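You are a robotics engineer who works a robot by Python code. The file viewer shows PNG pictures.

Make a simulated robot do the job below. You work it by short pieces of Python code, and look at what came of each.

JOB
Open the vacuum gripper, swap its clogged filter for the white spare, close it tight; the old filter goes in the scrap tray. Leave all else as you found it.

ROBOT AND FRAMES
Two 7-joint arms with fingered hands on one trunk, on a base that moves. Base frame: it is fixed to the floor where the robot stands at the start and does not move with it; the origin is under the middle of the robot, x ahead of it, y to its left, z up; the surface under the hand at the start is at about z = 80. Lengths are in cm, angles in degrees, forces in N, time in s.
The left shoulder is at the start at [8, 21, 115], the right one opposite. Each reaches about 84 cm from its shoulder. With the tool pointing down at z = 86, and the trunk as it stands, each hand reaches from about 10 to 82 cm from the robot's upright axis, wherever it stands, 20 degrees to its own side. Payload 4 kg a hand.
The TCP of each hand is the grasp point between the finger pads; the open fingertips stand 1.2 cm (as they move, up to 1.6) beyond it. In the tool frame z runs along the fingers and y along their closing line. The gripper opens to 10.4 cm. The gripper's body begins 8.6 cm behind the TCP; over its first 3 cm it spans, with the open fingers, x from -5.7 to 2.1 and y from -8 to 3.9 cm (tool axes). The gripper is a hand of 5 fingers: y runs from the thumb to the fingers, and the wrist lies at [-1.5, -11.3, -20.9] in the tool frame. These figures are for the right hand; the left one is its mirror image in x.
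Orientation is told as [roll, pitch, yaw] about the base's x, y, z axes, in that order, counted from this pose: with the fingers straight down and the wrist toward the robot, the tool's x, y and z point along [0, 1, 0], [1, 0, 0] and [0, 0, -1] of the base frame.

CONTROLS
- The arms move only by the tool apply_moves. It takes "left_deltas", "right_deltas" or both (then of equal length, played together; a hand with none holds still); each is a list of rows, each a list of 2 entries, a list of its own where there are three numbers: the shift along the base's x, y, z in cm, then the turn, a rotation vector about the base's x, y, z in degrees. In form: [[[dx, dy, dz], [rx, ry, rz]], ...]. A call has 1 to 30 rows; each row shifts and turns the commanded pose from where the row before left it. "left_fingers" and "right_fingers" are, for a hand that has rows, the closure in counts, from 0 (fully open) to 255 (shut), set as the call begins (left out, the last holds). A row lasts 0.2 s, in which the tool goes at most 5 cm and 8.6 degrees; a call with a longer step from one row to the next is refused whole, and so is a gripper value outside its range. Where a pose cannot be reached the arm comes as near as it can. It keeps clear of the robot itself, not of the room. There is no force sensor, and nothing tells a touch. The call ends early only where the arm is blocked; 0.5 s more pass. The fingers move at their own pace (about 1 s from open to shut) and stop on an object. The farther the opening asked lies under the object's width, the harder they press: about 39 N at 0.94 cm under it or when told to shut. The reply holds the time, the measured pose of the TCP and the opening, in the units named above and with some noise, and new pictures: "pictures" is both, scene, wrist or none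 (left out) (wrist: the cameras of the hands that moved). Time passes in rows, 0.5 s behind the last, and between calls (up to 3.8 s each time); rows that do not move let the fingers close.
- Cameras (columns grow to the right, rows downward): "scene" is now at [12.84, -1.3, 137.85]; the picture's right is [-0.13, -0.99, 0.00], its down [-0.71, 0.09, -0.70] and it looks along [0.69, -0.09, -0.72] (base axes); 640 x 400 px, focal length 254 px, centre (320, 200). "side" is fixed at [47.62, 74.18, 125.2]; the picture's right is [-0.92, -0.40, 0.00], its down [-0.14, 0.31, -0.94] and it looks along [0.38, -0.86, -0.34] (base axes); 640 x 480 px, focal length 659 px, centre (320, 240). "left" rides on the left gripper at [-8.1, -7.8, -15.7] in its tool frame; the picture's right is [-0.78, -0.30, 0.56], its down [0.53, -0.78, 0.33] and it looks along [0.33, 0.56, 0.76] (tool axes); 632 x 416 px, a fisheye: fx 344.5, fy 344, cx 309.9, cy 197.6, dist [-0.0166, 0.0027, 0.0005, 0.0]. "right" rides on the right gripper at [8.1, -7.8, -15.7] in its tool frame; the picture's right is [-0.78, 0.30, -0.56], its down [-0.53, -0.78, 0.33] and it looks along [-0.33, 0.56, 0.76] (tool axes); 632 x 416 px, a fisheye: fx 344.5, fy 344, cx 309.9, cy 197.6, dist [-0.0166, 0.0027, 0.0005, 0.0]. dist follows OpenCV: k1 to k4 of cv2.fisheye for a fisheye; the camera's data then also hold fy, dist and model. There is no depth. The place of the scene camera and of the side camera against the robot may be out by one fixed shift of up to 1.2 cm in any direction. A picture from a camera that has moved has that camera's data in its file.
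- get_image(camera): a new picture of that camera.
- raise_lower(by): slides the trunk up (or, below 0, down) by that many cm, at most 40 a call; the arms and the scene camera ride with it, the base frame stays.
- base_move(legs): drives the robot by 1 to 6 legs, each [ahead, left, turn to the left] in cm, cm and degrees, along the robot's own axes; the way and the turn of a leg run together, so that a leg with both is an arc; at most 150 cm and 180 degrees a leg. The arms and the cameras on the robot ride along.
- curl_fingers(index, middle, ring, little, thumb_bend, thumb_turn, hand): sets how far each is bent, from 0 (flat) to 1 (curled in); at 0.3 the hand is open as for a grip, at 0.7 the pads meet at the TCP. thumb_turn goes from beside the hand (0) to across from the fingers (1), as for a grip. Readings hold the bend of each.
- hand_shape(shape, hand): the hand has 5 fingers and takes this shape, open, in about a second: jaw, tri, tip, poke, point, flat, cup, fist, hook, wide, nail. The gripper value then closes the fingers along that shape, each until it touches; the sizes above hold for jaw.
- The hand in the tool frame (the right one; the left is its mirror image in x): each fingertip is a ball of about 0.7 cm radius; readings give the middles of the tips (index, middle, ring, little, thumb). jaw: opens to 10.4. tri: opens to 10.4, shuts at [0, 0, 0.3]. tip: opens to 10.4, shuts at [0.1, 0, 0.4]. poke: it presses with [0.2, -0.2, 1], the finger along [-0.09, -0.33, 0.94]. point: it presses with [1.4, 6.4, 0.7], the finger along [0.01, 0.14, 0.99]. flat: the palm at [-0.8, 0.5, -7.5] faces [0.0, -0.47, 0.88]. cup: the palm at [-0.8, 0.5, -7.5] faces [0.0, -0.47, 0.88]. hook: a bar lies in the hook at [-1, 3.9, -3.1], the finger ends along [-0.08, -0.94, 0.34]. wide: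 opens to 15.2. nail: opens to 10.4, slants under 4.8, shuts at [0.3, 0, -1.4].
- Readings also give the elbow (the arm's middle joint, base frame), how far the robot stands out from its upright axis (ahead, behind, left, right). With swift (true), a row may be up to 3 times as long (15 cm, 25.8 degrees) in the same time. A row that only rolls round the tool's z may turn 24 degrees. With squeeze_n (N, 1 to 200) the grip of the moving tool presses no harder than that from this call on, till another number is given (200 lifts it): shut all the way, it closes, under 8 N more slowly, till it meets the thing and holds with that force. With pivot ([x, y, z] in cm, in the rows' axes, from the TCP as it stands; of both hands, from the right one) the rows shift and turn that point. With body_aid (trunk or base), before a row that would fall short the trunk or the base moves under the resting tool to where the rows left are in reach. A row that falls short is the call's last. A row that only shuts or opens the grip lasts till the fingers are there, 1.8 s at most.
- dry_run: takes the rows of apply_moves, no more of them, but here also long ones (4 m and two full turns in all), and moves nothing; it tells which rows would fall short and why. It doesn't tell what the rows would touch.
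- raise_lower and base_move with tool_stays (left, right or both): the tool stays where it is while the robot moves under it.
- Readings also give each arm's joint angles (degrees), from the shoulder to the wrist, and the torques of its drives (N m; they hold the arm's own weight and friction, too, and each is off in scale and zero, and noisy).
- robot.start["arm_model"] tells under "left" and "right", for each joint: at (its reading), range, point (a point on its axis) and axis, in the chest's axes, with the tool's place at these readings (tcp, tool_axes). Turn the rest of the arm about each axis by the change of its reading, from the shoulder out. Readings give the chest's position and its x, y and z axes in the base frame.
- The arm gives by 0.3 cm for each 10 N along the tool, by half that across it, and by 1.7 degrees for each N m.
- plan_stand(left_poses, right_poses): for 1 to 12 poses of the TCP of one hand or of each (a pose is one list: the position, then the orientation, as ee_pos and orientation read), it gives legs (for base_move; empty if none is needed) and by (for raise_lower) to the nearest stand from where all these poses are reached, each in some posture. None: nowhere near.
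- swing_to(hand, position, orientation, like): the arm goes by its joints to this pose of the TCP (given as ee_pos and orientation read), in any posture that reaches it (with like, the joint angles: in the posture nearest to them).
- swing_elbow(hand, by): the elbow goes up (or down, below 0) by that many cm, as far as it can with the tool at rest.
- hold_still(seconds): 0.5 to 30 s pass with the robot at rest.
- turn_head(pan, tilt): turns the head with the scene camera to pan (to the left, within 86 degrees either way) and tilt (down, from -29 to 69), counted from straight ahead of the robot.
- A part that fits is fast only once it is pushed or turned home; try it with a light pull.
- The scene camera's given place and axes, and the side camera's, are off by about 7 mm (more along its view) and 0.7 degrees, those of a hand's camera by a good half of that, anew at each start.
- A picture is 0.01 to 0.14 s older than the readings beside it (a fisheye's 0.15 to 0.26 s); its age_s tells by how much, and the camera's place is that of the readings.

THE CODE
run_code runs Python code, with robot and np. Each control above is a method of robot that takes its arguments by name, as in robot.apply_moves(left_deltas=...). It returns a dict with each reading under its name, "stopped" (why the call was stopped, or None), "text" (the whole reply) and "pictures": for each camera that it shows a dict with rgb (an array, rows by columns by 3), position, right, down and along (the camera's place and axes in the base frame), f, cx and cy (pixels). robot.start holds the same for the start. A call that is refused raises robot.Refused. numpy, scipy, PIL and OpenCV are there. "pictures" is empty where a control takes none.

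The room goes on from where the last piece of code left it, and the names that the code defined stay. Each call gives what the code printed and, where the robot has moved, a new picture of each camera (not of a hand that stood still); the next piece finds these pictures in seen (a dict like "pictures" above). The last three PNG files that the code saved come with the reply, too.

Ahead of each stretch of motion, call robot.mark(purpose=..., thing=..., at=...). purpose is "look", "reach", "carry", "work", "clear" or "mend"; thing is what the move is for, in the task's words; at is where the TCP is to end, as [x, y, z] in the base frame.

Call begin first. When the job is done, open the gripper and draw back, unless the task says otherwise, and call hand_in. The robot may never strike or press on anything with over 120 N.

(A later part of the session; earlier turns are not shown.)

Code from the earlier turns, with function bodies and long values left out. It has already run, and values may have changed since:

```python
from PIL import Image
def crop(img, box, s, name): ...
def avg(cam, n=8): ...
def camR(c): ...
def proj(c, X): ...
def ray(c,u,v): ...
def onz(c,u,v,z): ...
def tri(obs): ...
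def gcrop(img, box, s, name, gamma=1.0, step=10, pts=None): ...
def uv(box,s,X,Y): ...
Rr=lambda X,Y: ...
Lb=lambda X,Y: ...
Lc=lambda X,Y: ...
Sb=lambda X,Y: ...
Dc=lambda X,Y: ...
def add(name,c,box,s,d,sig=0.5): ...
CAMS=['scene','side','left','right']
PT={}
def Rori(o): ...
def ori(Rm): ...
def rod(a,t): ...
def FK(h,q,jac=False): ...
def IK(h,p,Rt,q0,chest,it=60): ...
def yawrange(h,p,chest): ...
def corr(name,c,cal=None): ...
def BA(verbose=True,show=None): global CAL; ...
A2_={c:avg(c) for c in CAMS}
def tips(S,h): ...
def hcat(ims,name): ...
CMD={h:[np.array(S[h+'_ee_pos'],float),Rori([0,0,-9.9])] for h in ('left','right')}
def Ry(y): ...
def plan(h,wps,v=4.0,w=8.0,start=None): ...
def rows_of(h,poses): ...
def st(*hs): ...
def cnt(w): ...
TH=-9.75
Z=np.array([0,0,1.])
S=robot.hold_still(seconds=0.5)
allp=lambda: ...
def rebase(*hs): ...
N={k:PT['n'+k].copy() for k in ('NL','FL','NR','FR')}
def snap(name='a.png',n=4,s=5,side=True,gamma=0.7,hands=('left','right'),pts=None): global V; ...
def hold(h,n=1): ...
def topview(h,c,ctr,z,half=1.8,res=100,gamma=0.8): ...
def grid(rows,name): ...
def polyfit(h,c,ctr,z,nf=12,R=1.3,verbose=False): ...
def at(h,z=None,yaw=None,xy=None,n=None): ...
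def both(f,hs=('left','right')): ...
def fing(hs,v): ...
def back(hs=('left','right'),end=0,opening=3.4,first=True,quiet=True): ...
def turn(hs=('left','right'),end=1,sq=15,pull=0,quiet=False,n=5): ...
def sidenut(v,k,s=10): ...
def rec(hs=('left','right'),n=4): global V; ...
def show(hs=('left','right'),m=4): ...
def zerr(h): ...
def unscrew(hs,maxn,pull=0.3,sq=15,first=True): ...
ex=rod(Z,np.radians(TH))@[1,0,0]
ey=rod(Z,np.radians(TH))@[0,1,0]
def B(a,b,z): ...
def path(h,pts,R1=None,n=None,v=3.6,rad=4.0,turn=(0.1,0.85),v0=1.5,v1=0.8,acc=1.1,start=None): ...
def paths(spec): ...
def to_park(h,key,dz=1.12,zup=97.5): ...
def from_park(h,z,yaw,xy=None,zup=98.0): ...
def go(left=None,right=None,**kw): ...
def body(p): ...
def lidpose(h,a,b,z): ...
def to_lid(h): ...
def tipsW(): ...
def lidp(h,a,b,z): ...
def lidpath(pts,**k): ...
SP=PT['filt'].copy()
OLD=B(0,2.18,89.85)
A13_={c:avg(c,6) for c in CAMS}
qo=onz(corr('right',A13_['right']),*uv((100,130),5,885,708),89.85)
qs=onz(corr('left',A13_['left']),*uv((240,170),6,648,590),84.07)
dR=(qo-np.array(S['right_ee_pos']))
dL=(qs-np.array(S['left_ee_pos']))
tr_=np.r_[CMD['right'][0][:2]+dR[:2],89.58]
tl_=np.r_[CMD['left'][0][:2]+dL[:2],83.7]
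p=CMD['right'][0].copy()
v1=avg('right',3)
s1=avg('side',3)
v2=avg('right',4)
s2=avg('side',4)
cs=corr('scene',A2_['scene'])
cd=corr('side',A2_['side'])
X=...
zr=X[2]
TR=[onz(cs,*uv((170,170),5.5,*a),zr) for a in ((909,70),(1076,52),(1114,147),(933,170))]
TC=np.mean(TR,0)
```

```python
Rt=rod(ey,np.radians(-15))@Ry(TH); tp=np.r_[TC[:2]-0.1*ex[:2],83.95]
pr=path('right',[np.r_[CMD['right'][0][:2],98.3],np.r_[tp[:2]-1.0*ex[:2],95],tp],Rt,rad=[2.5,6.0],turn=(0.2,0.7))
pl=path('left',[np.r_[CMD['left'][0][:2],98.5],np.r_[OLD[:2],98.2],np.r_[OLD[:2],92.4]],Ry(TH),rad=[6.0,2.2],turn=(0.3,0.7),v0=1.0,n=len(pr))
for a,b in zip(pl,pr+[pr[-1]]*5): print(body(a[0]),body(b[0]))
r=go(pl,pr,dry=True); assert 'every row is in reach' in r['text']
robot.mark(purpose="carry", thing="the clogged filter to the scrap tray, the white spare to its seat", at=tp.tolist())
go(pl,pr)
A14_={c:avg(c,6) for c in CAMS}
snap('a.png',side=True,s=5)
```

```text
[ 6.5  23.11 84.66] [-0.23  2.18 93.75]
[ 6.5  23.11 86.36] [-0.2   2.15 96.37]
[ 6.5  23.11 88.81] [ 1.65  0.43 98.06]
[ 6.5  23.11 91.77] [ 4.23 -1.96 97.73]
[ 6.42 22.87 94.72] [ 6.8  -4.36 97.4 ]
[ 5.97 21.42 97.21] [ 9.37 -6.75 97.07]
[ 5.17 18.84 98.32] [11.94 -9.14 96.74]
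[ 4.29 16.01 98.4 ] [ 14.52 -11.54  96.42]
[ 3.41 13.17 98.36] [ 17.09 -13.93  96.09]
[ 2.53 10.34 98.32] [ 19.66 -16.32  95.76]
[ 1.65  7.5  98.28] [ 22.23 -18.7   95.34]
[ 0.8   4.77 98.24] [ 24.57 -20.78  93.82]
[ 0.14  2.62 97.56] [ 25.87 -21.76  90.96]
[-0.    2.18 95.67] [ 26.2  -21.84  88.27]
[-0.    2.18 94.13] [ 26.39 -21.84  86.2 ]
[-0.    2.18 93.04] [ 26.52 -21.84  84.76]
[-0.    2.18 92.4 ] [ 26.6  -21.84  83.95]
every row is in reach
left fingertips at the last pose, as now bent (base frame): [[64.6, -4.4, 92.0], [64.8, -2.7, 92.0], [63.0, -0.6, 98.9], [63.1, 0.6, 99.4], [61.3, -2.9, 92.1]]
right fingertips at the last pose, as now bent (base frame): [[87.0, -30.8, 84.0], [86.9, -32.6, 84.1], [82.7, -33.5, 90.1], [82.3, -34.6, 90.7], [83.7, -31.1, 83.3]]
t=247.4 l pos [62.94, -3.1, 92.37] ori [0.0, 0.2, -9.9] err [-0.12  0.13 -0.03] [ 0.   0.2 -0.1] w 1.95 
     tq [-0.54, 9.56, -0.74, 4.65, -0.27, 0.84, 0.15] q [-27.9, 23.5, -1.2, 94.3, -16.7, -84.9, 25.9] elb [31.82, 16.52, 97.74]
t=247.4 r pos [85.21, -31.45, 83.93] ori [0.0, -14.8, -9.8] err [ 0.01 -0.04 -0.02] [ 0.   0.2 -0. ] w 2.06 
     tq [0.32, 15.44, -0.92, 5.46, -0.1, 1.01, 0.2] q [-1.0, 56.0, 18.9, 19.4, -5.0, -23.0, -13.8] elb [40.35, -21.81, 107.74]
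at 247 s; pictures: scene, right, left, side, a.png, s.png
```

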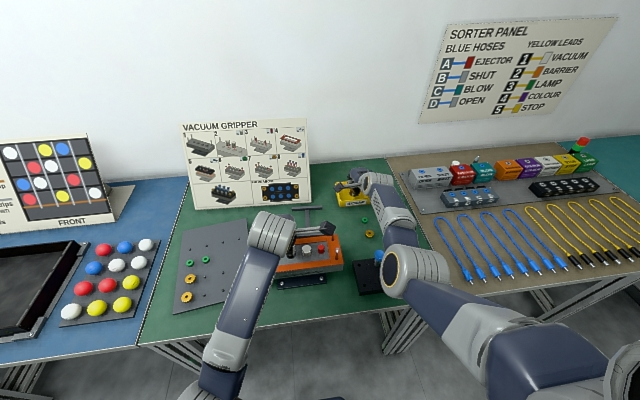

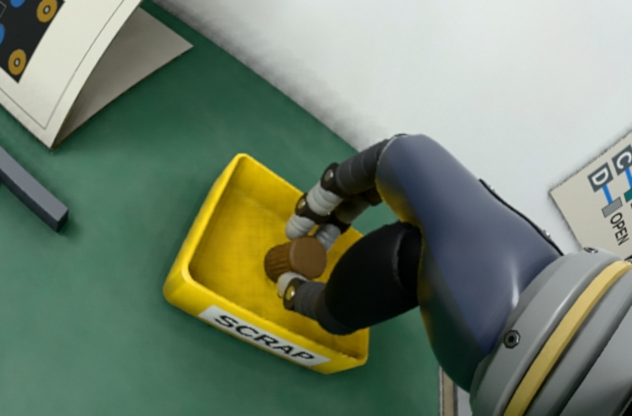

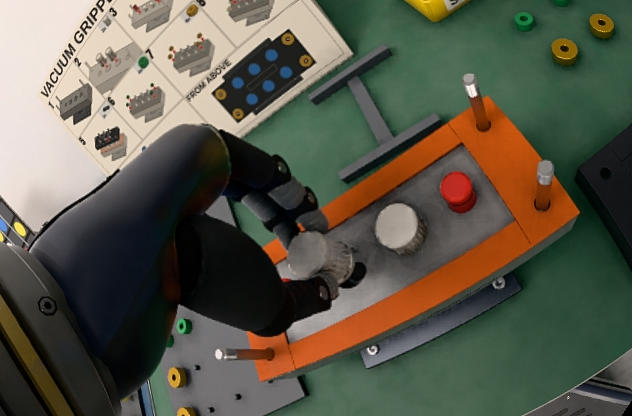

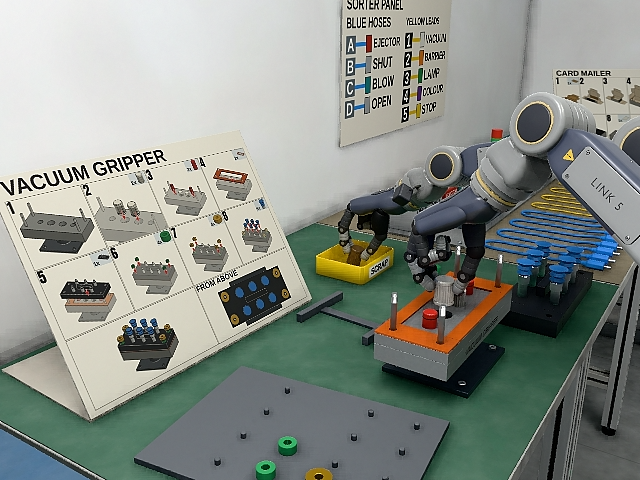

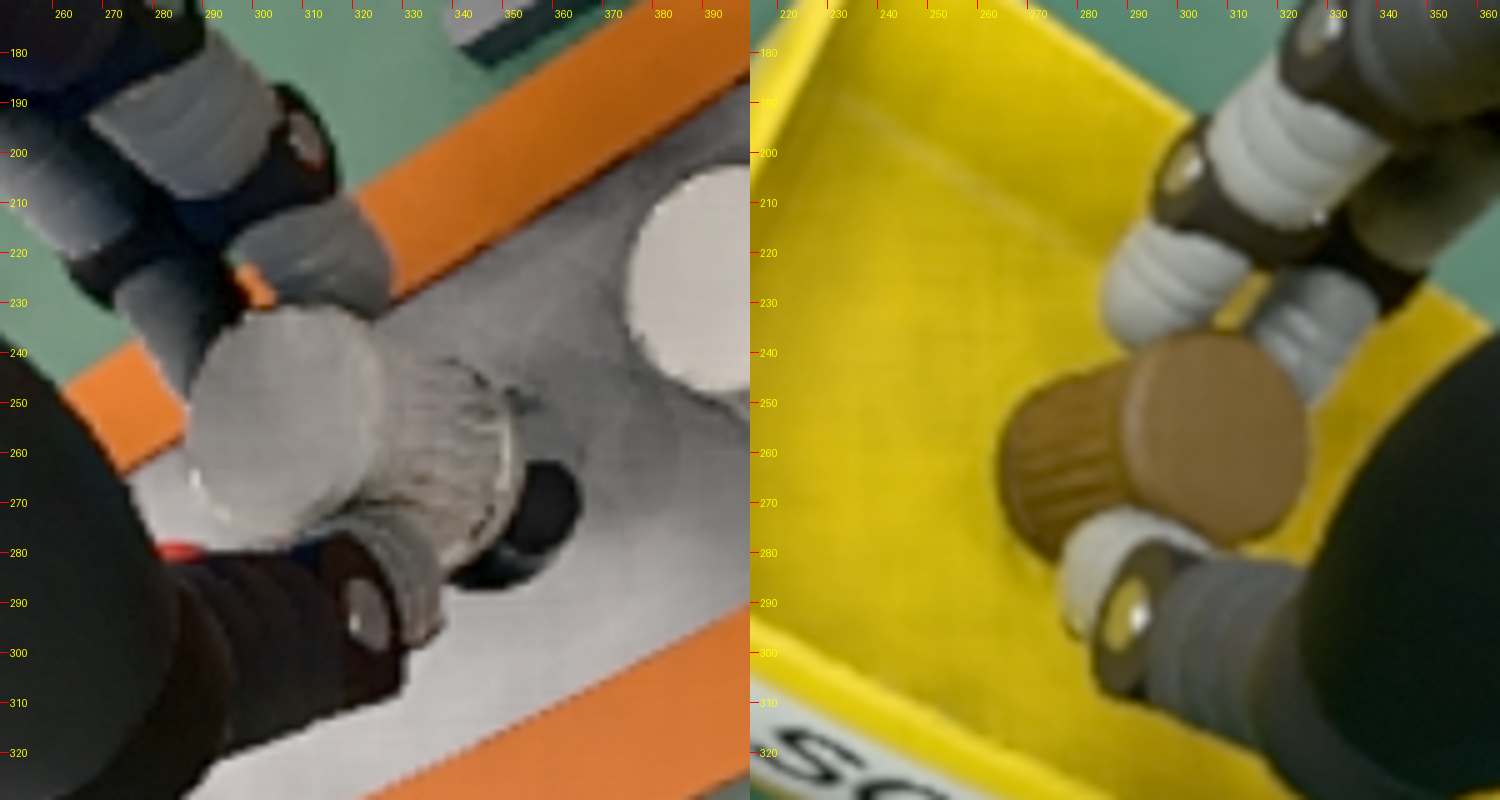

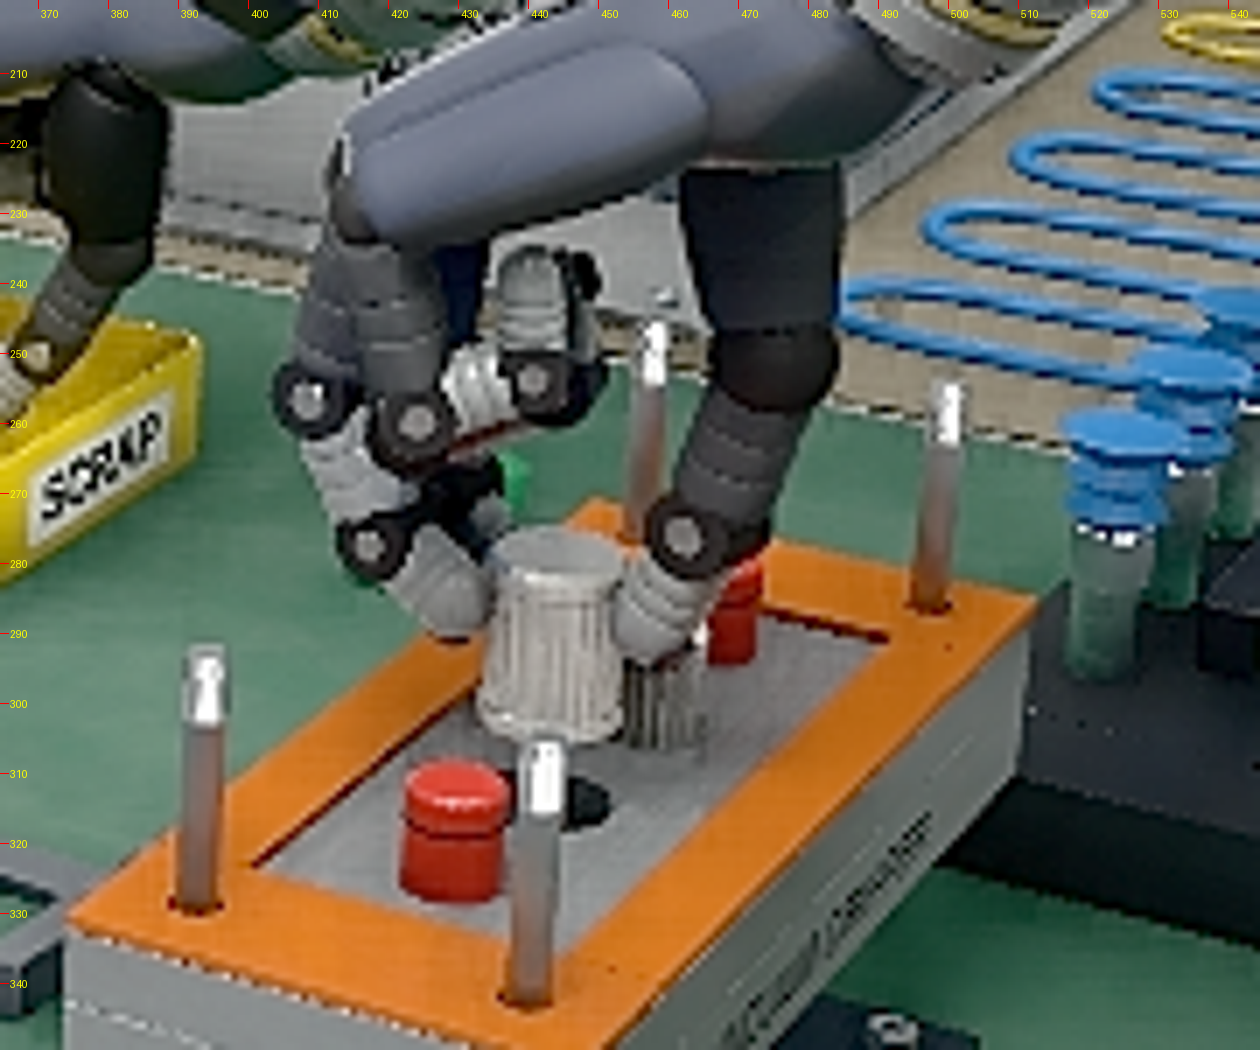

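```python
def circ(c,r,n=40):
    t=np.linspace(0,2*np.pi,n,endpoint=False); return np.array(c)+r*np.c_[np.cos(t),np.sin(t),0*t]
gcrop(A14_['left']['rgb'],(200,60,600,400),4,'a.png',gamma=.7,pts=proj(corr('left',A14_['left']),[np.r_[v[:2],93.1] for v in N.values()]+[B(0,-6.15,89.85),B(0,-2.18,89.85),PT['boltL'],PT['boltR']]))
top=np.r_[OLD[:2],92.77]; bot=np.r_[OLD[:2],89.55]; hole=np.r_[OLD[:2],88.0]
P_=np.r_[circ(top,1.22),circ(bot,1.22),circ(hole,1.2)]
im1=gcrop(A14_['left']['rgb'],(280,220,380,300),9,None,gamma=.7,pts=proj(corr('left',A14_['left']),P_))
im2=gcrop(A14_['side']['rgb'],(420,268,470,325),13,None,gamma=.7,pts=proj(corr('side',A14_['side']),P_))
hcat([im1,im2],'b.png')
```

```text
at 247 s; pictures: a.png, b.png
```

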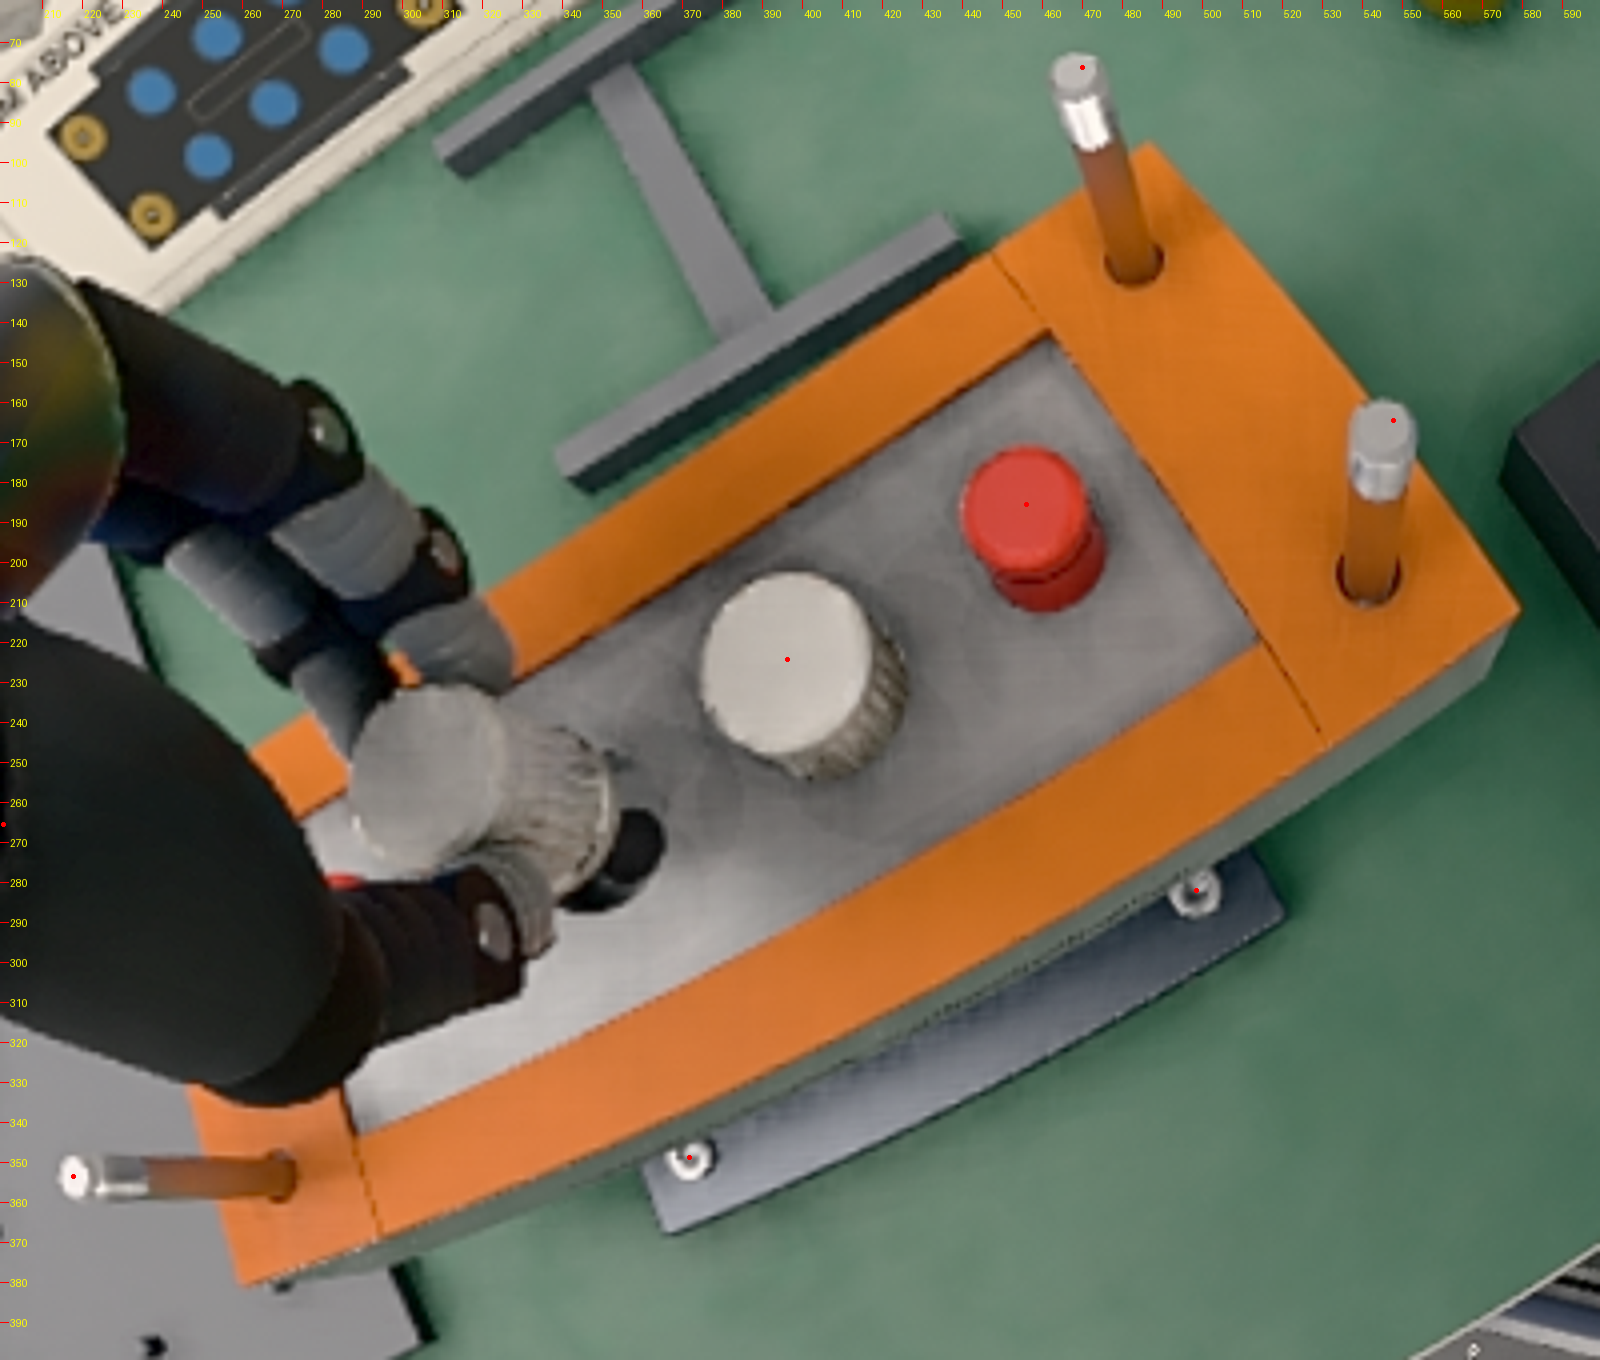

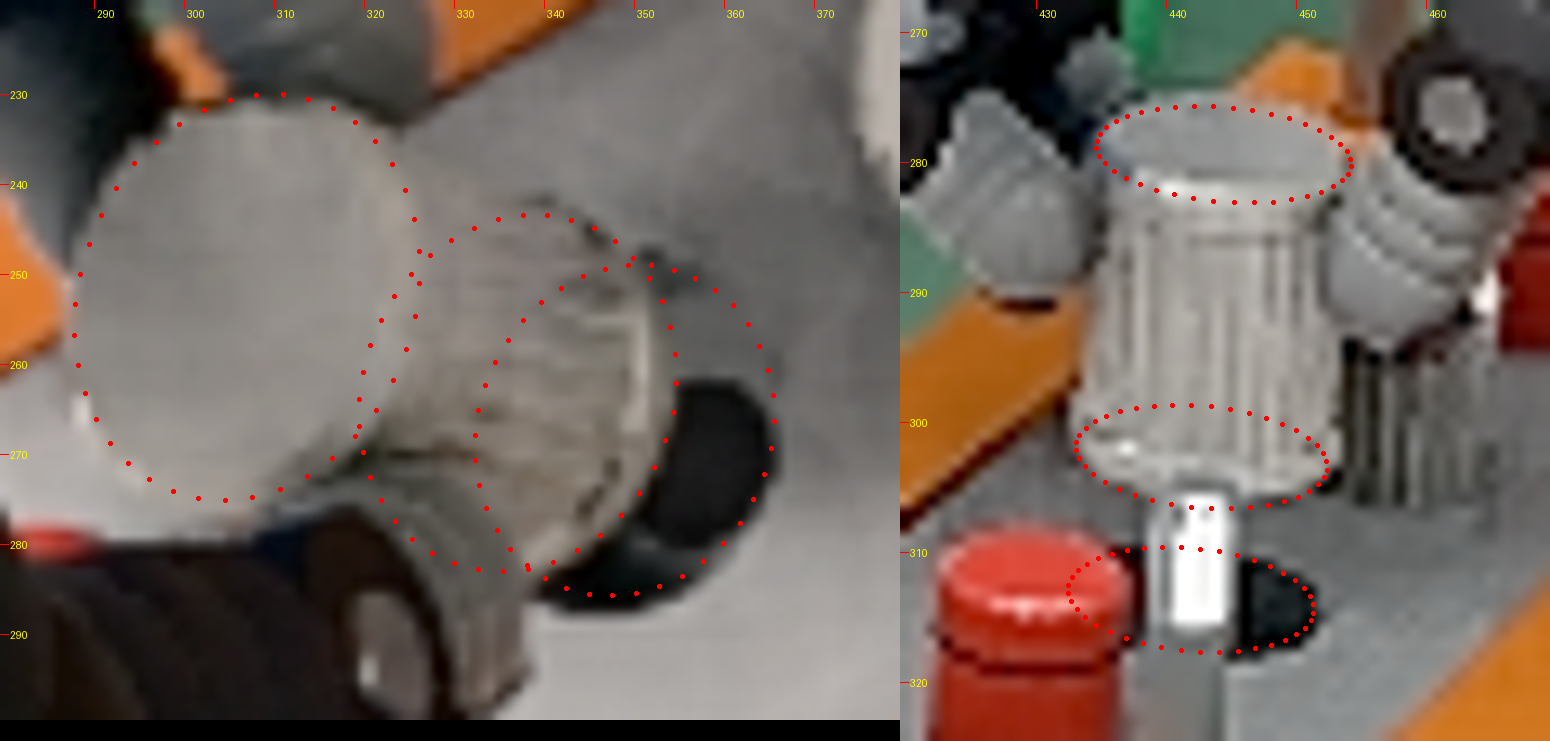

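```python
robot.mark(purpose="carry", thing="the white spare into the filter seat; the clogged filter is let go in the scrap tray", at=[*OLD[:2],89.45])
p=np.r_[CMD['left'][0][:2]-0.02*ex[:2],0]; Rl=CMD['left'][1]
go(plan('left',[(p+Z*91.3,Rl,2),(p+Z*90.3,Rl,3)]),hold('right'),rf=cnt(2.8))
print(S['left_fingertips'])
snap('a.png',side=True)
```

```text
t=248.9 l pos [63.03, -3.15, 90.15] ori [0.1, 0.1, -9.8] err [-0.01  0.07 -0.15] [ 0.1  0.1 -0.1] w 1.86 
     tq [-0.68, 8.88, -0.73, 4.87, -0.27, 0.89, 0.13] q [-27.8, 21.6, -1.3, 92.3, -16.9, -81.1, 27.0] elb [31.01, 17.4, 97.4]
t=248.9 r pos [85.21, -31.44, 83.93] ori [0.0, -14.8, -9.8] err [ 0.01 -0.03 -0.02] [ 0.   0.2 -0. ] w 2.75 
     tq [0.47, 15.88, -0.89, 5.47, -0.04, 0.96, 0.1] q [-1.0, 56.0, 18.9, 19.4, -5.0, -23.0, -13.8] elb [40.35, -21.81, 107.74]
[[-0.97, 1.62, 0.44], [0.82, 1.67, 0.36], [2.56, -0.45, -6.54], [3.73, -0.62, -7.04], [0.03, -1.8, 0.29]]
at 249 s; pictures: scene, right, left, side, a.png, s.png
```

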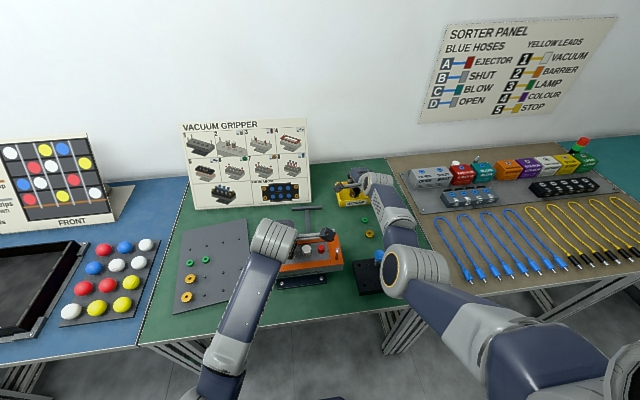

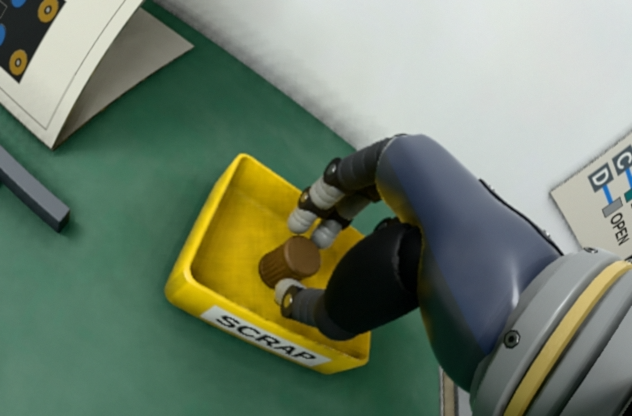

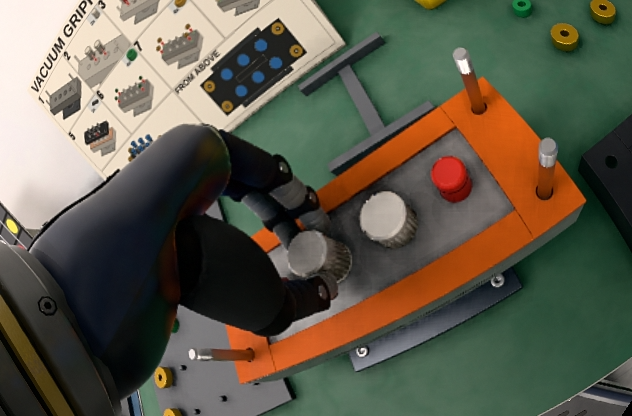

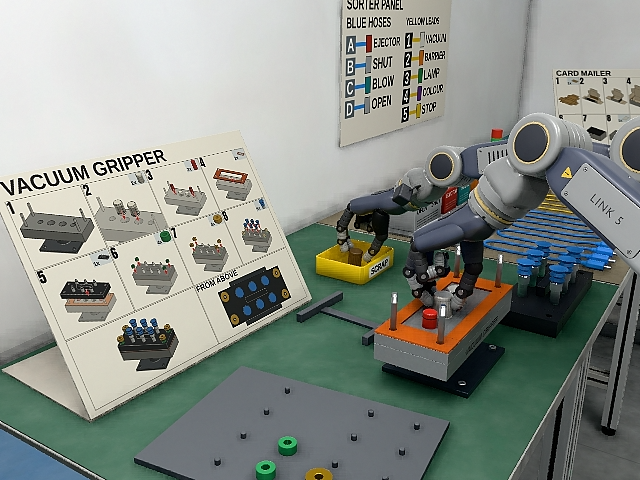

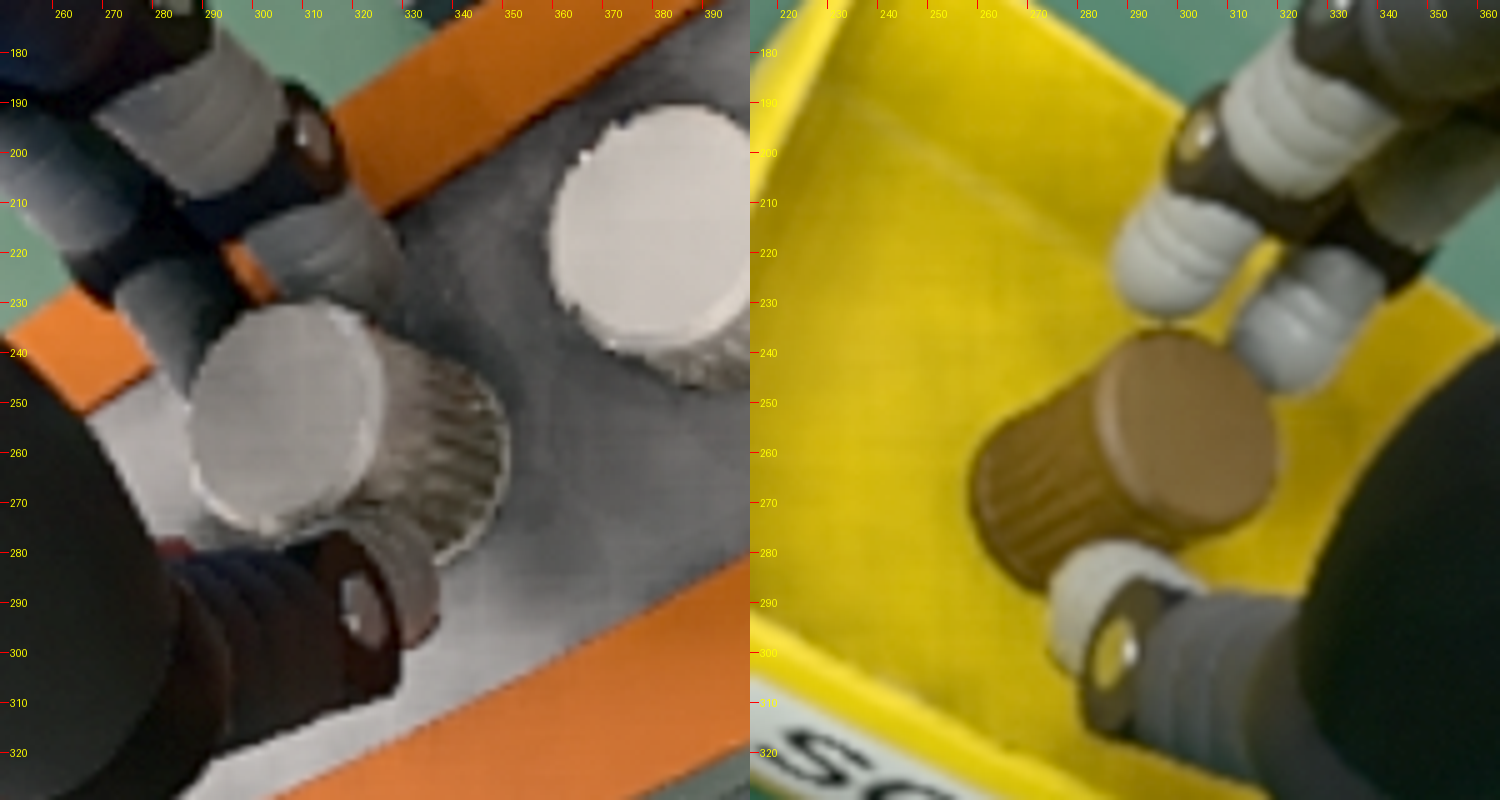

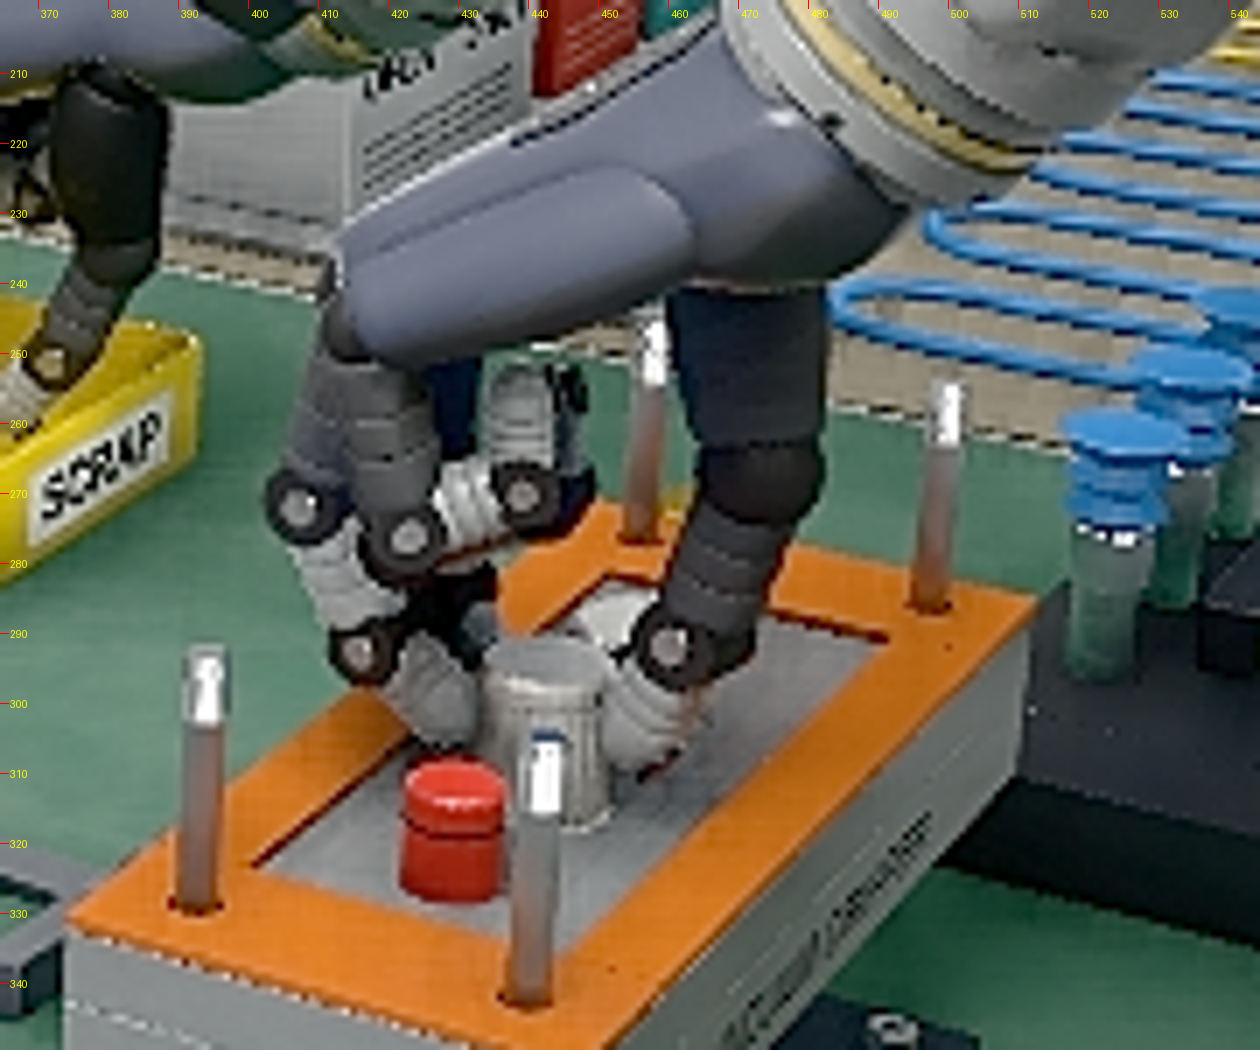

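```python
import inspect
st()
print(CMD)
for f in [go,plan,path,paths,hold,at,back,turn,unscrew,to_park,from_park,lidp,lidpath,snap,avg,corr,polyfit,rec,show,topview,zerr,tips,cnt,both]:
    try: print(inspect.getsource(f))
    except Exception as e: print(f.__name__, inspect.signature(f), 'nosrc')
```

```text
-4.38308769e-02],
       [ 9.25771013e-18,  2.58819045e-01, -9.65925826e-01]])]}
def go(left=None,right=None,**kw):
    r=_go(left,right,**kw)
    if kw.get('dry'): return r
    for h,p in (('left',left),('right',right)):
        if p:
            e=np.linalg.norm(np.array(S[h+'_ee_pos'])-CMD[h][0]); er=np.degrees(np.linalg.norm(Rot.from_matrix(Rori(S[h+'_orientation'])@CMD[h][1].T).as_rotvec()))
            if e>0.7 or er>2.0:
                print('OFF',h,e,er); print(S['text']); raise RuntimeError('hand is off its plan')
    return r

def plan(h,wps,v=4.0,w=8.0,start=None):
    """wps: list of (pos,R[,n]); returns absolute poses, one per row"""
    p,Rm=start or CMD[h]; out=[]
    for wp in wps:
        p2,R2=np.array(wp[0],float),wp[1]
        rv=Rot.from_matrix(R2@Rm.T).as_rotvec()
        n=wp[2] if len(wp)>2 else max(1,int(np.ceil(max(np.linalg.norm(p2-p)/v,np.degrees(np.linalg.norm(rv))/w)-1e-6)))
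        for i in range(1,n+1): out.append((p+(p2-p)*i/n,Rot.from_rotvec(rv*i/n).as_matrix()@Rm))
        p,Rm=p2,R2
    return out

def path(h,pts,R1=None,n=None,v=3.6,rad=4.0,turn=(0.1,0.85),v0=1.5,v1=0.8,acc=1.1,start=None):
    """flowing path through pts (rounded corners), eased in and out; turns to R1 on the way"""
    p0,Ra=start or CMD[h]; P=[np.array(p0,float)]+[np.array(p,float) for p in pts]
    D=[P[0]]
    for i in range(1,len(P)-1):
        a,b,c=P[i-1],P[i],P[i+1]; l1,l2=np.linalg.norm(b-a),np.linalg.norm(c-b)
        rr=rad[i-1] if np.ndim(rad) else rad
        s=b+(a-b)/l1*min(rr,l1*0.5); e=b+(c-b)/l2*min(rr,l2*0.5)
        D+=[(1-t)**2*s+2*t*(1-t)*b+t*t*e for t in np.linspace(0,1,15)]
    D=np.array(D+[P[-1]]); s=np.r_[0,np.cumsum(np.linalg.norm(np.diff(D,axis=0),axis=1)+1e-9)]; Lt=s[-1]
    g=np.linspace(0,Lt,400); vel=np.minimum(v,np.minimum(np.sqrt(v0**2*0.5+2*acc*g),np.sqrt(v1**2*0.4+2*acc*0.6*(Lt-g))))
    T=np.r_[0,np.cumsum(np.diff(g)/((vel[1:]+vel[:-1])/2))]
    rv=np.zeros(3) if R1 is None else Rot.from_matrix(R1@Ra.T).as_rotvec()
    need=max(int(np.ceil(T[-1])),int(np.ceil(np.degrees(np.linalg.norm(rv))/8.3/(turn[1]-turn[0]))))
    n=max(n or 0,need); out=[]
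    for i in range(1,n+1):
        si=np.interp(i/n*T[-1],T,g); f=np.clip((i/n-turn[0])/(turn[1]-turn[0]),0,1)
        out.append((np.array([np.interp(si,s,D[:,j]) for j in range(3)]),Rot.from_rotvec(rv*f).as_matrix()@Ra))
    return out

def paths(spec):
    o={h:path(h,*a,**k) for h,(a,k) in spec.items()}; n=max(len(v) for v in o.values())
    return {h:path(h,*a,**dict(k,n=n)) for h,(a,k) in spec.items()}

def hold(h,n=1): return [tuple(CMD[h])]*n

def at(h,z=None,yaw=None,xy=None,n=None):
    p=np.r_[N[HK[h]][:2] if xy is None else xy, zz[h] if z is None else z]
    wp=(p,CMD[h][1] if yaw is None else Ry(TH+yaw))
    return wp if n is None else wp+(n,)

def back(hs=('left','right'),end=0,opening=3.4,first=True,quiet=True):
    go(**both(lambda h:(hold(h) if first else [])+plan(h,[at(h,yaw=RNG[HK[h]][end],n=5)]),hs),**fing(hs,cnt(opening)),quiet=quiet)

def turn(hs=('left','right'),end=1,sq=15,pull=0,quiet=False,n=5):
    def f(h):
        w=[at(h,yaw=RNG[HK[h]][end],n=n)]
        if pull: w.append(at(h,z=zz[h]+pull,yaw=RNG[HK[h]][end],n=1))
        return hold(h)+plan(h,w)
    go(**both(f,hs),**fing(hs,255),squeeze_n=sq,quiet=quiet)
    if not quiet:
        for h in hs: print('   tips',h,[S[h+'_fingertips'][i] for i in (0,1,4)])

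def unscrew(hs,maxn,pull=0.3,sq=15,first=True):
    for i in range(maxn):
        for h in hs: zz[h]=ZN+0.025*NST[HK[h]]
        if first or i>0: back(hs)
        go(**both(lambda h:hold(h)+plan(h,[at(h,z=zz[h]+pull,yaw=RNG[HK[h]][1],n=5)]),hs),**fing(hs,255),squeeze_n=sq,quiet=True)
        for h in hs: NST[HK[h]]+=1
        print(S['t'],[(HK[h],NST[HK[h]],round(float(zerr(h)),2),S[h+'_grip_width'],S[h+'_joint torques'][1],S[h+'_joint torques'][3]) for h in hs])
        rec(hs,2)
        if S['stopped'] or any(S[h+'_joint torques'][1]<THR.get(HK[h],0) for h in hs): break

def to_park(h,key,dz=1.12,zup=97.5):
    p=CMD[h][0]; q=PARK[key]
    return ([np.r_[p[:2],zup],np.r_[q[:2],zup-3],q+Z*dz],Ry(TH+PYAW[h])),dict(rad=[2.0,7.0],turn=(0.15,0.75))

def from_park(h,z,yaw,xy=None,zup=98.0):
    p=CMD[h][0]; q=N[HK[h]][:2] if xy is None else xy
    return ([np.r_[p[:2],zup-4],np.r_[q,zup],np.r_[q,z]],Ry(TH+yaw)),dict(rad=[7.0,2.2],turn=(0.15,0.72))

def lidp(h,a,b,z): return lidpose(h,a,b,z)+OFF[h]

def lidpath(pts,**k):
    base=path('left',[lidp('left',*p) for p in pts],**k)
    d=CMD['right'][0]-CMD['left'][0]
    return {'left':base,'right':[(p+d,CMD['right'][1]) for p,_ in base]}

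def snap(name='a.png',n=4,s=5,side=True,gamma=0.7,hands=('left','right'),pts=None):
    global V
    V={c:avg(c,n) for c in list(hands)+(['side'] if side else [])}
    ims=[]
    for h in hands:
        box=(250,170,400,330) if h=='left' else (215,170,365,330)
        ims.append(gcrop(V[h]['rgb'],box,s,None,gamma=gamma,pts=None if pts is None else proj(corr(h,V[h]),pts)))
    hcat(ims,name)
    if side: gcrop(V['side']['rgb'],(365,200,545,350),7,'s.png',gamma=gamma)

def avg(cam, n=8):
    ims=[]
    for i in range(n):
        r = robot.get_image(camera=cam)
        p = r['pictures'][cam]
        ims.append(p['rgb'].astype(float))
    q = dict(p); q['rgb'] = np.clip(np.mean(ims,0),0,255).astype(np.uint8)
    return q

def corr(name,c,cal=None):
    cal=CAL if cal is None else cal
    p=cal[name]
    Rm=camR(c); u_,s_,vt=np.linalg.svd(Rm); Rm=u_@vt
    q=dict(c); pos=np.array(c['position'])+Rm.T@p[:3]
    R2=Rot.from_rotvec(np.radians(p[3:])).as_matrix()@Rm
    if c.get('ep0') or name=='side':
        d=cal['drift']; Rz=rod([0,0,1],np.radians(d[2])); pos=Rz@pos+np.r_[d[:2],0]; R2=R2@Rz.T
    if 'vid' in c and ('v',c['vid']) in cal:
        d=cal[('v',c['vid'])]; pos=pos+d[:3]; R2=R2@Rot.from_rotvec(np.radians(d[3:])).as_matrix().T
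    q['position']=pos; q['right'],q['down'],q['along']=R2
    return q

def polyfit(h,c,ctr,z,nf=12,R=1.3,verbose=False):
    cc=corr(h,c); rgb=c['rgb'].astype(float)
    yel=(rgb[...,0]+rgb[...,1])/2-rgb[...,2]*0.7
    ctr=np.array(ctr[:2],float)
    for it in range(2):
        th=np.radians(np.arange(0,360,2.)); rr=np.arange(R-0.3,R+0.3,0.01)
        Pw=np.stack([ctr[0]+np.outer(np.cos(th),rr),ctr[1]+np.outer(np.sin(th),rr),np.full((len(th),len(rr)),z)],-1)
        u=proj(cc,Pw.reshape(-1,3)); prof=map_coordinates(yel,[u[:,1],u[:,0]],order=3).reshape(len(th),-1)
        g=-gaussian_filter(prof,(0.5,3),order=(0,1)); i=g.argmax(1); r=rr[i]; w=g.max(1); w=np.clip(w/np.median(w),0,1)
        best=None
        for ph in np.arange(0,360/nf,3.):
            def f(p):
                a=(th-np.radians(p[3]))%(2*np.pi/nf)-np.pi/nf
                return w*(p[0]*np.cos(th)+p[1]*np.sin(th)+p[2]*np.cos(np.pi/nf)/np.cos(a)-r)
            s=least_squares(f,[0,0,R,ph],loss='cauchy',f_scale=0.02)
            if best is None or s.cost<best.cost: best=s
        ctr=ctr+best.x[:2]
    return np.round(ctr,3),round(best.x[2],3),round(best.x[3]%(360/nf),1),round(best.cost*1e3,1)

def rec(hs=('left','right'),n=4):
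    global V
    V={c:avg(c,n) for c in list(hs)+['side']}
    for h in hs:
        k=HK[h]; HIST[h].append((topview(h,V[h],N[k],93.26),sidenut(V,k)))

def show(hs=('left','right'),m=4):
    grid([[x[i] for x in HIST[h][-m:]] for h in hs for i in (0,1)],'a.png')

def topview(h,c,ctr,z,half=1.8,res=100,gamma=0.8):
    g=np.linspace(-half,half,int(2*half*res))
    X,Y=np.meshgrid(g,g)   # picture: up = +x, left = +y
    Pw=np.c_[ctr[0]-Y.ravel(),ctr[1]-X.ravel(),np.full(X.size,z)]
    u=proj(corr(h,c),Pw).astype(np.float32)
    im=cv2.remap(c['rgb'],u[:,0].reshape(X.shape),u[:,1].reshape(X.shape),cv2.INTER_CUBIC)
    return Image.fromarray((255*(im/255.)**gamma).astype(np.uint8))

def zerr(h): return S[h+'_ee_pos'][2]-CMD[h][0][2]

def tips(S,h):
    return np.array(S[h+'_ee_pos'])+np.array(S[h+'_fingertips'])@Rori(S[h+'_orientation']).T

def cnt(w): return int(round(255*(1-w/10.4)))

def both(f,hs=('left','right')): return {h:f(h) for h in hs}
at 249 s; pictures: none, as the robot has not moved
```

```python
print(CMD['left'][0],CMD['right'][0]); st()
V={c:avg(c,3) for c in ['left','right','side','scene']}
Image.fromarray(V['side']['rgb']).resize((1280,960),Image.BICUBIC).save('s.png')
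hcat([Image.fromarray(V['left']['rgb']),Image.fromarray(V['right']['rgb'])],'a.png')
Image.fromarray(V['scene']['rgb']).resize((1280,800),Image.BICUBIC).save('b.png')
```

```text
[63.03620656 -3.22393309 90.3       ] [ 85.19898721 -31.40677254  83.95      ]
t=248.9 l pos [63.03, -3.15, 90.15] ori [0.1, 0.1, -9.8] err [-0.01  0.07 -0.15] [ 0.1  0.1 -0.1] w 1.86 
     tq [-0.68, 8.88, -0.73, 4.87, -0.27, 0.89, 0.13] q [-27.8, 21.6, -1.3, 92.3, -16.9, -81.1, 27.0] elb [31.01, 17.4, 97.4]
t=248.9 r pos [85.21, -31.44, 83.93] ori [0.0, -14.8, -9.8] err [ 0.01 -0.03 -0.02] [ 0.   0.2 -0. ] w 2.75 
     tq [0.47, 15.88, -0.89, 5.47, -0.04, 0.96, 0.1] q [-1.0, 56.0, 18.9, 19.4, -5.0, -23.0, -13.8] elb [40.35, -21.81, 107.74]
at 249 s; pictures: s.png, a.png, b.png
```

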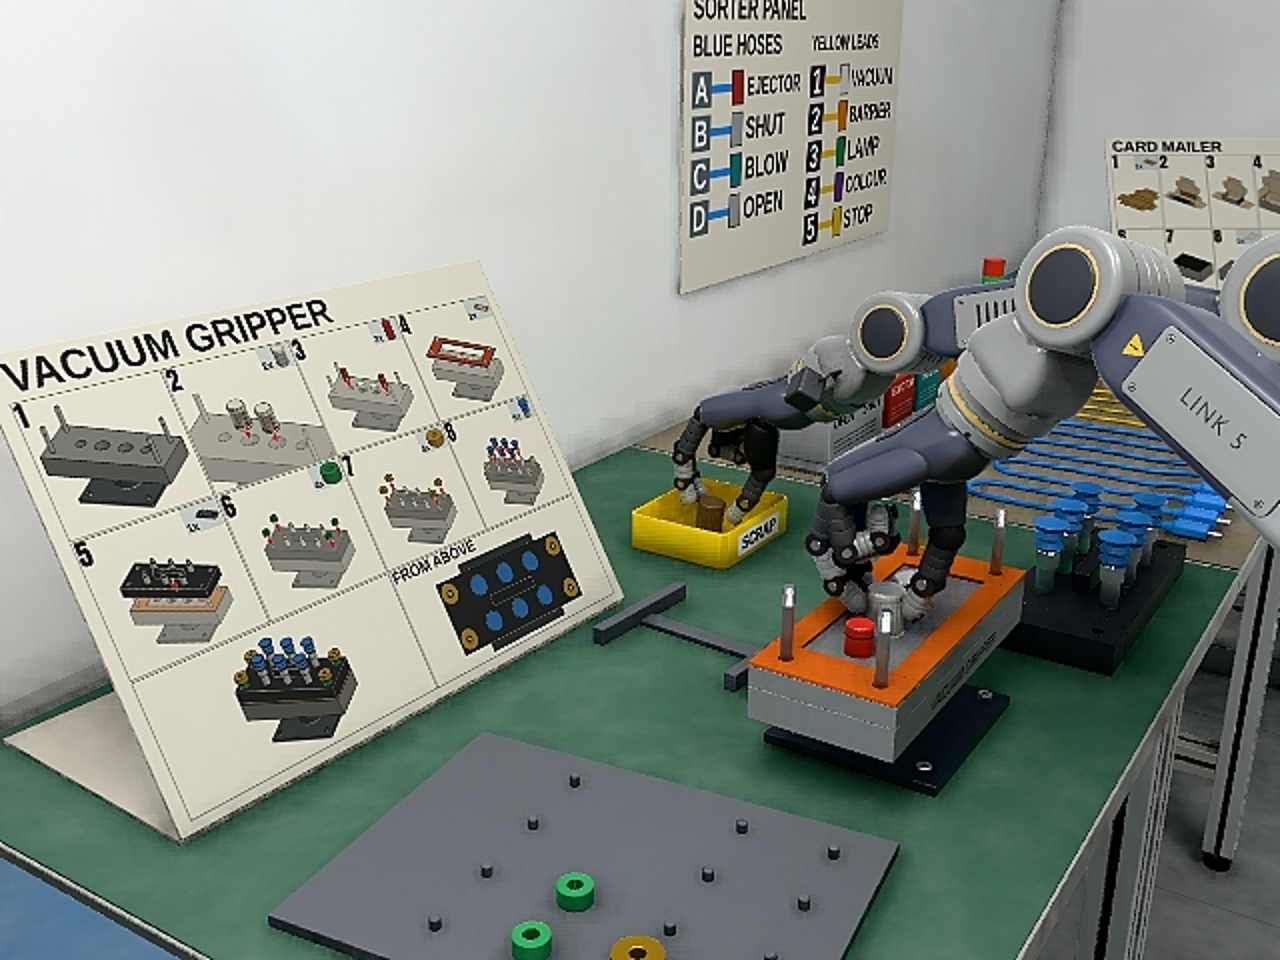

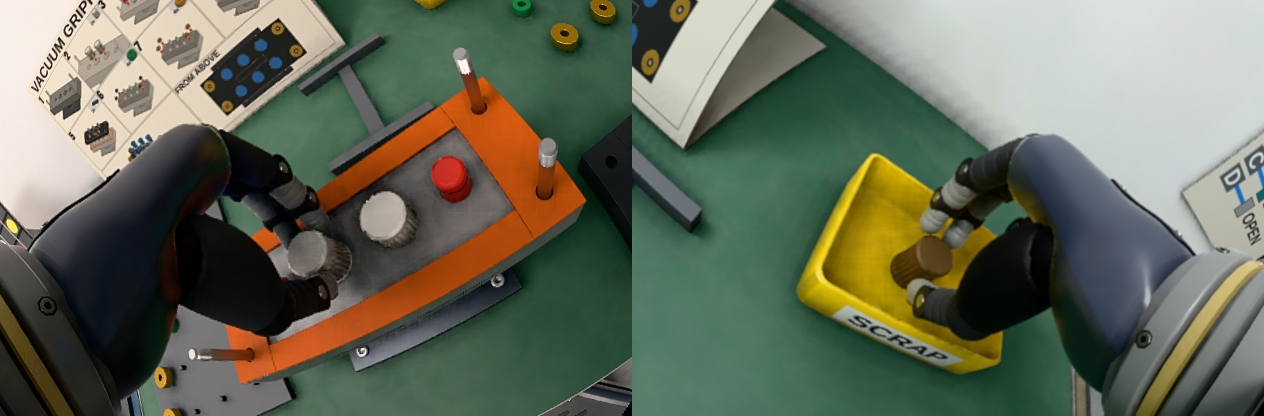

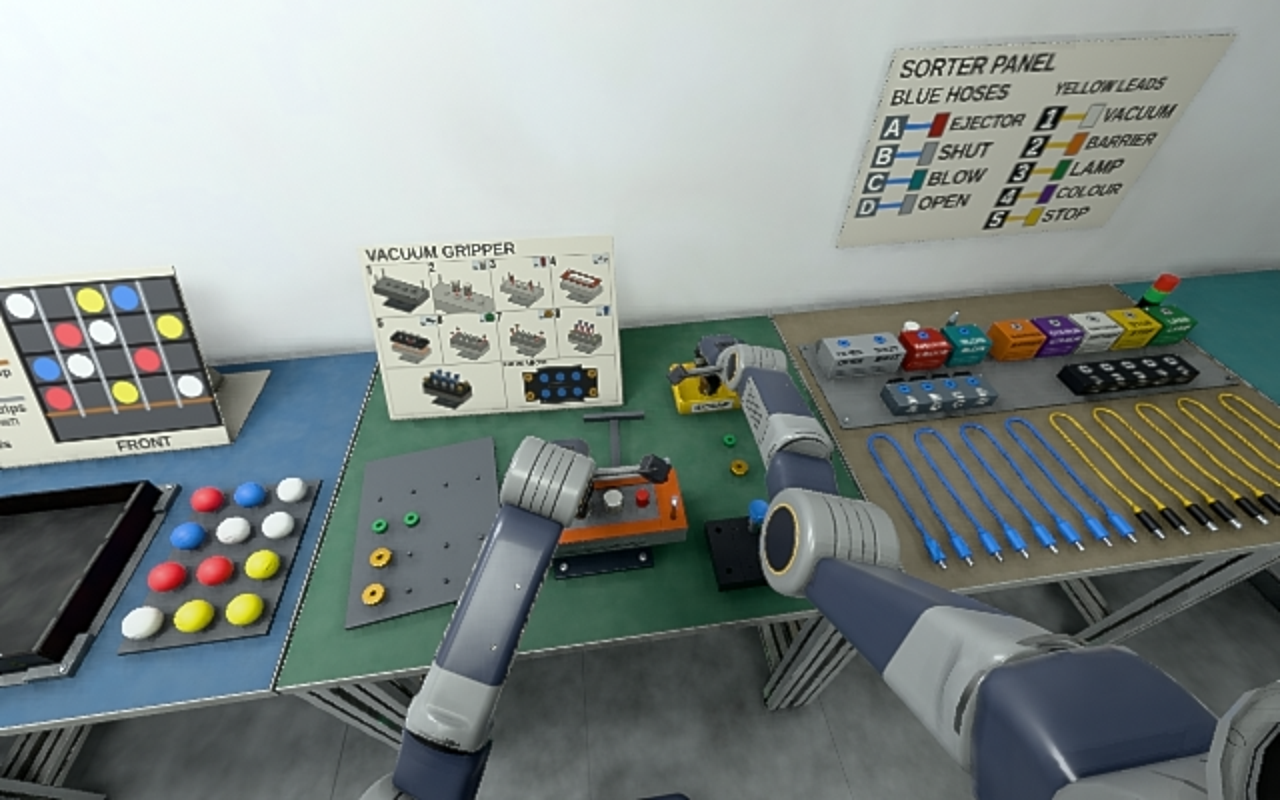

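```python
pl=CMD['left'][0].copy(); pl[2]=89.55
pr=CMD['right'][0].copy(); pr[2]=90.5
robot.mark(purpose='work',thing='white spare filter',at=[float(x) for x in pl])
L=plan('left',[(pl,CMD['left'][1],5)])
Rr=path('right',[pr],n=5,v0=1.0,v1=1.5)
print(len(Rr))
go(left=L,right=Rr)
snap('a.png',hands=('left',))
gcrop(V['side']['rgb'],(395,265,495,345),10,'s.png',gamma=0.8)
```

```text
5
t=250.4 l pos [63.05, -3.13, 89.6] ori [0.0, 0.1, -9.8] err [0.01 0.09 0.05] [ 0.   0.1 -0. ] w 1.84 
     tq [-0.92, 9.2, -0.73, 4.81, -0.4, 0.98, 0.15] q [-27.8, 21.0, -1.3, 91.7, -16.9, -79.9, 27.4] elb [30.8, 17.11, 97.33]
t=250.4 r pos [85.08, -31.5, 90.5] ori [0.0, -14.8, -9.8] err [-0.12 -0.09  0.  ] [ 0.   0.2 -0. ] w 2.78 
     tq [0.6, 15.72, -0.71, 5.5, 0.01, 1.04, 0.15] q [-3.4, 54.3, 18.5, 35.4, -5.4, -37.0, -12.1] elb [39.79, -20.67, 107.23]
at 250 s; pictures: scene, right, left, side, a.png, s.png
```

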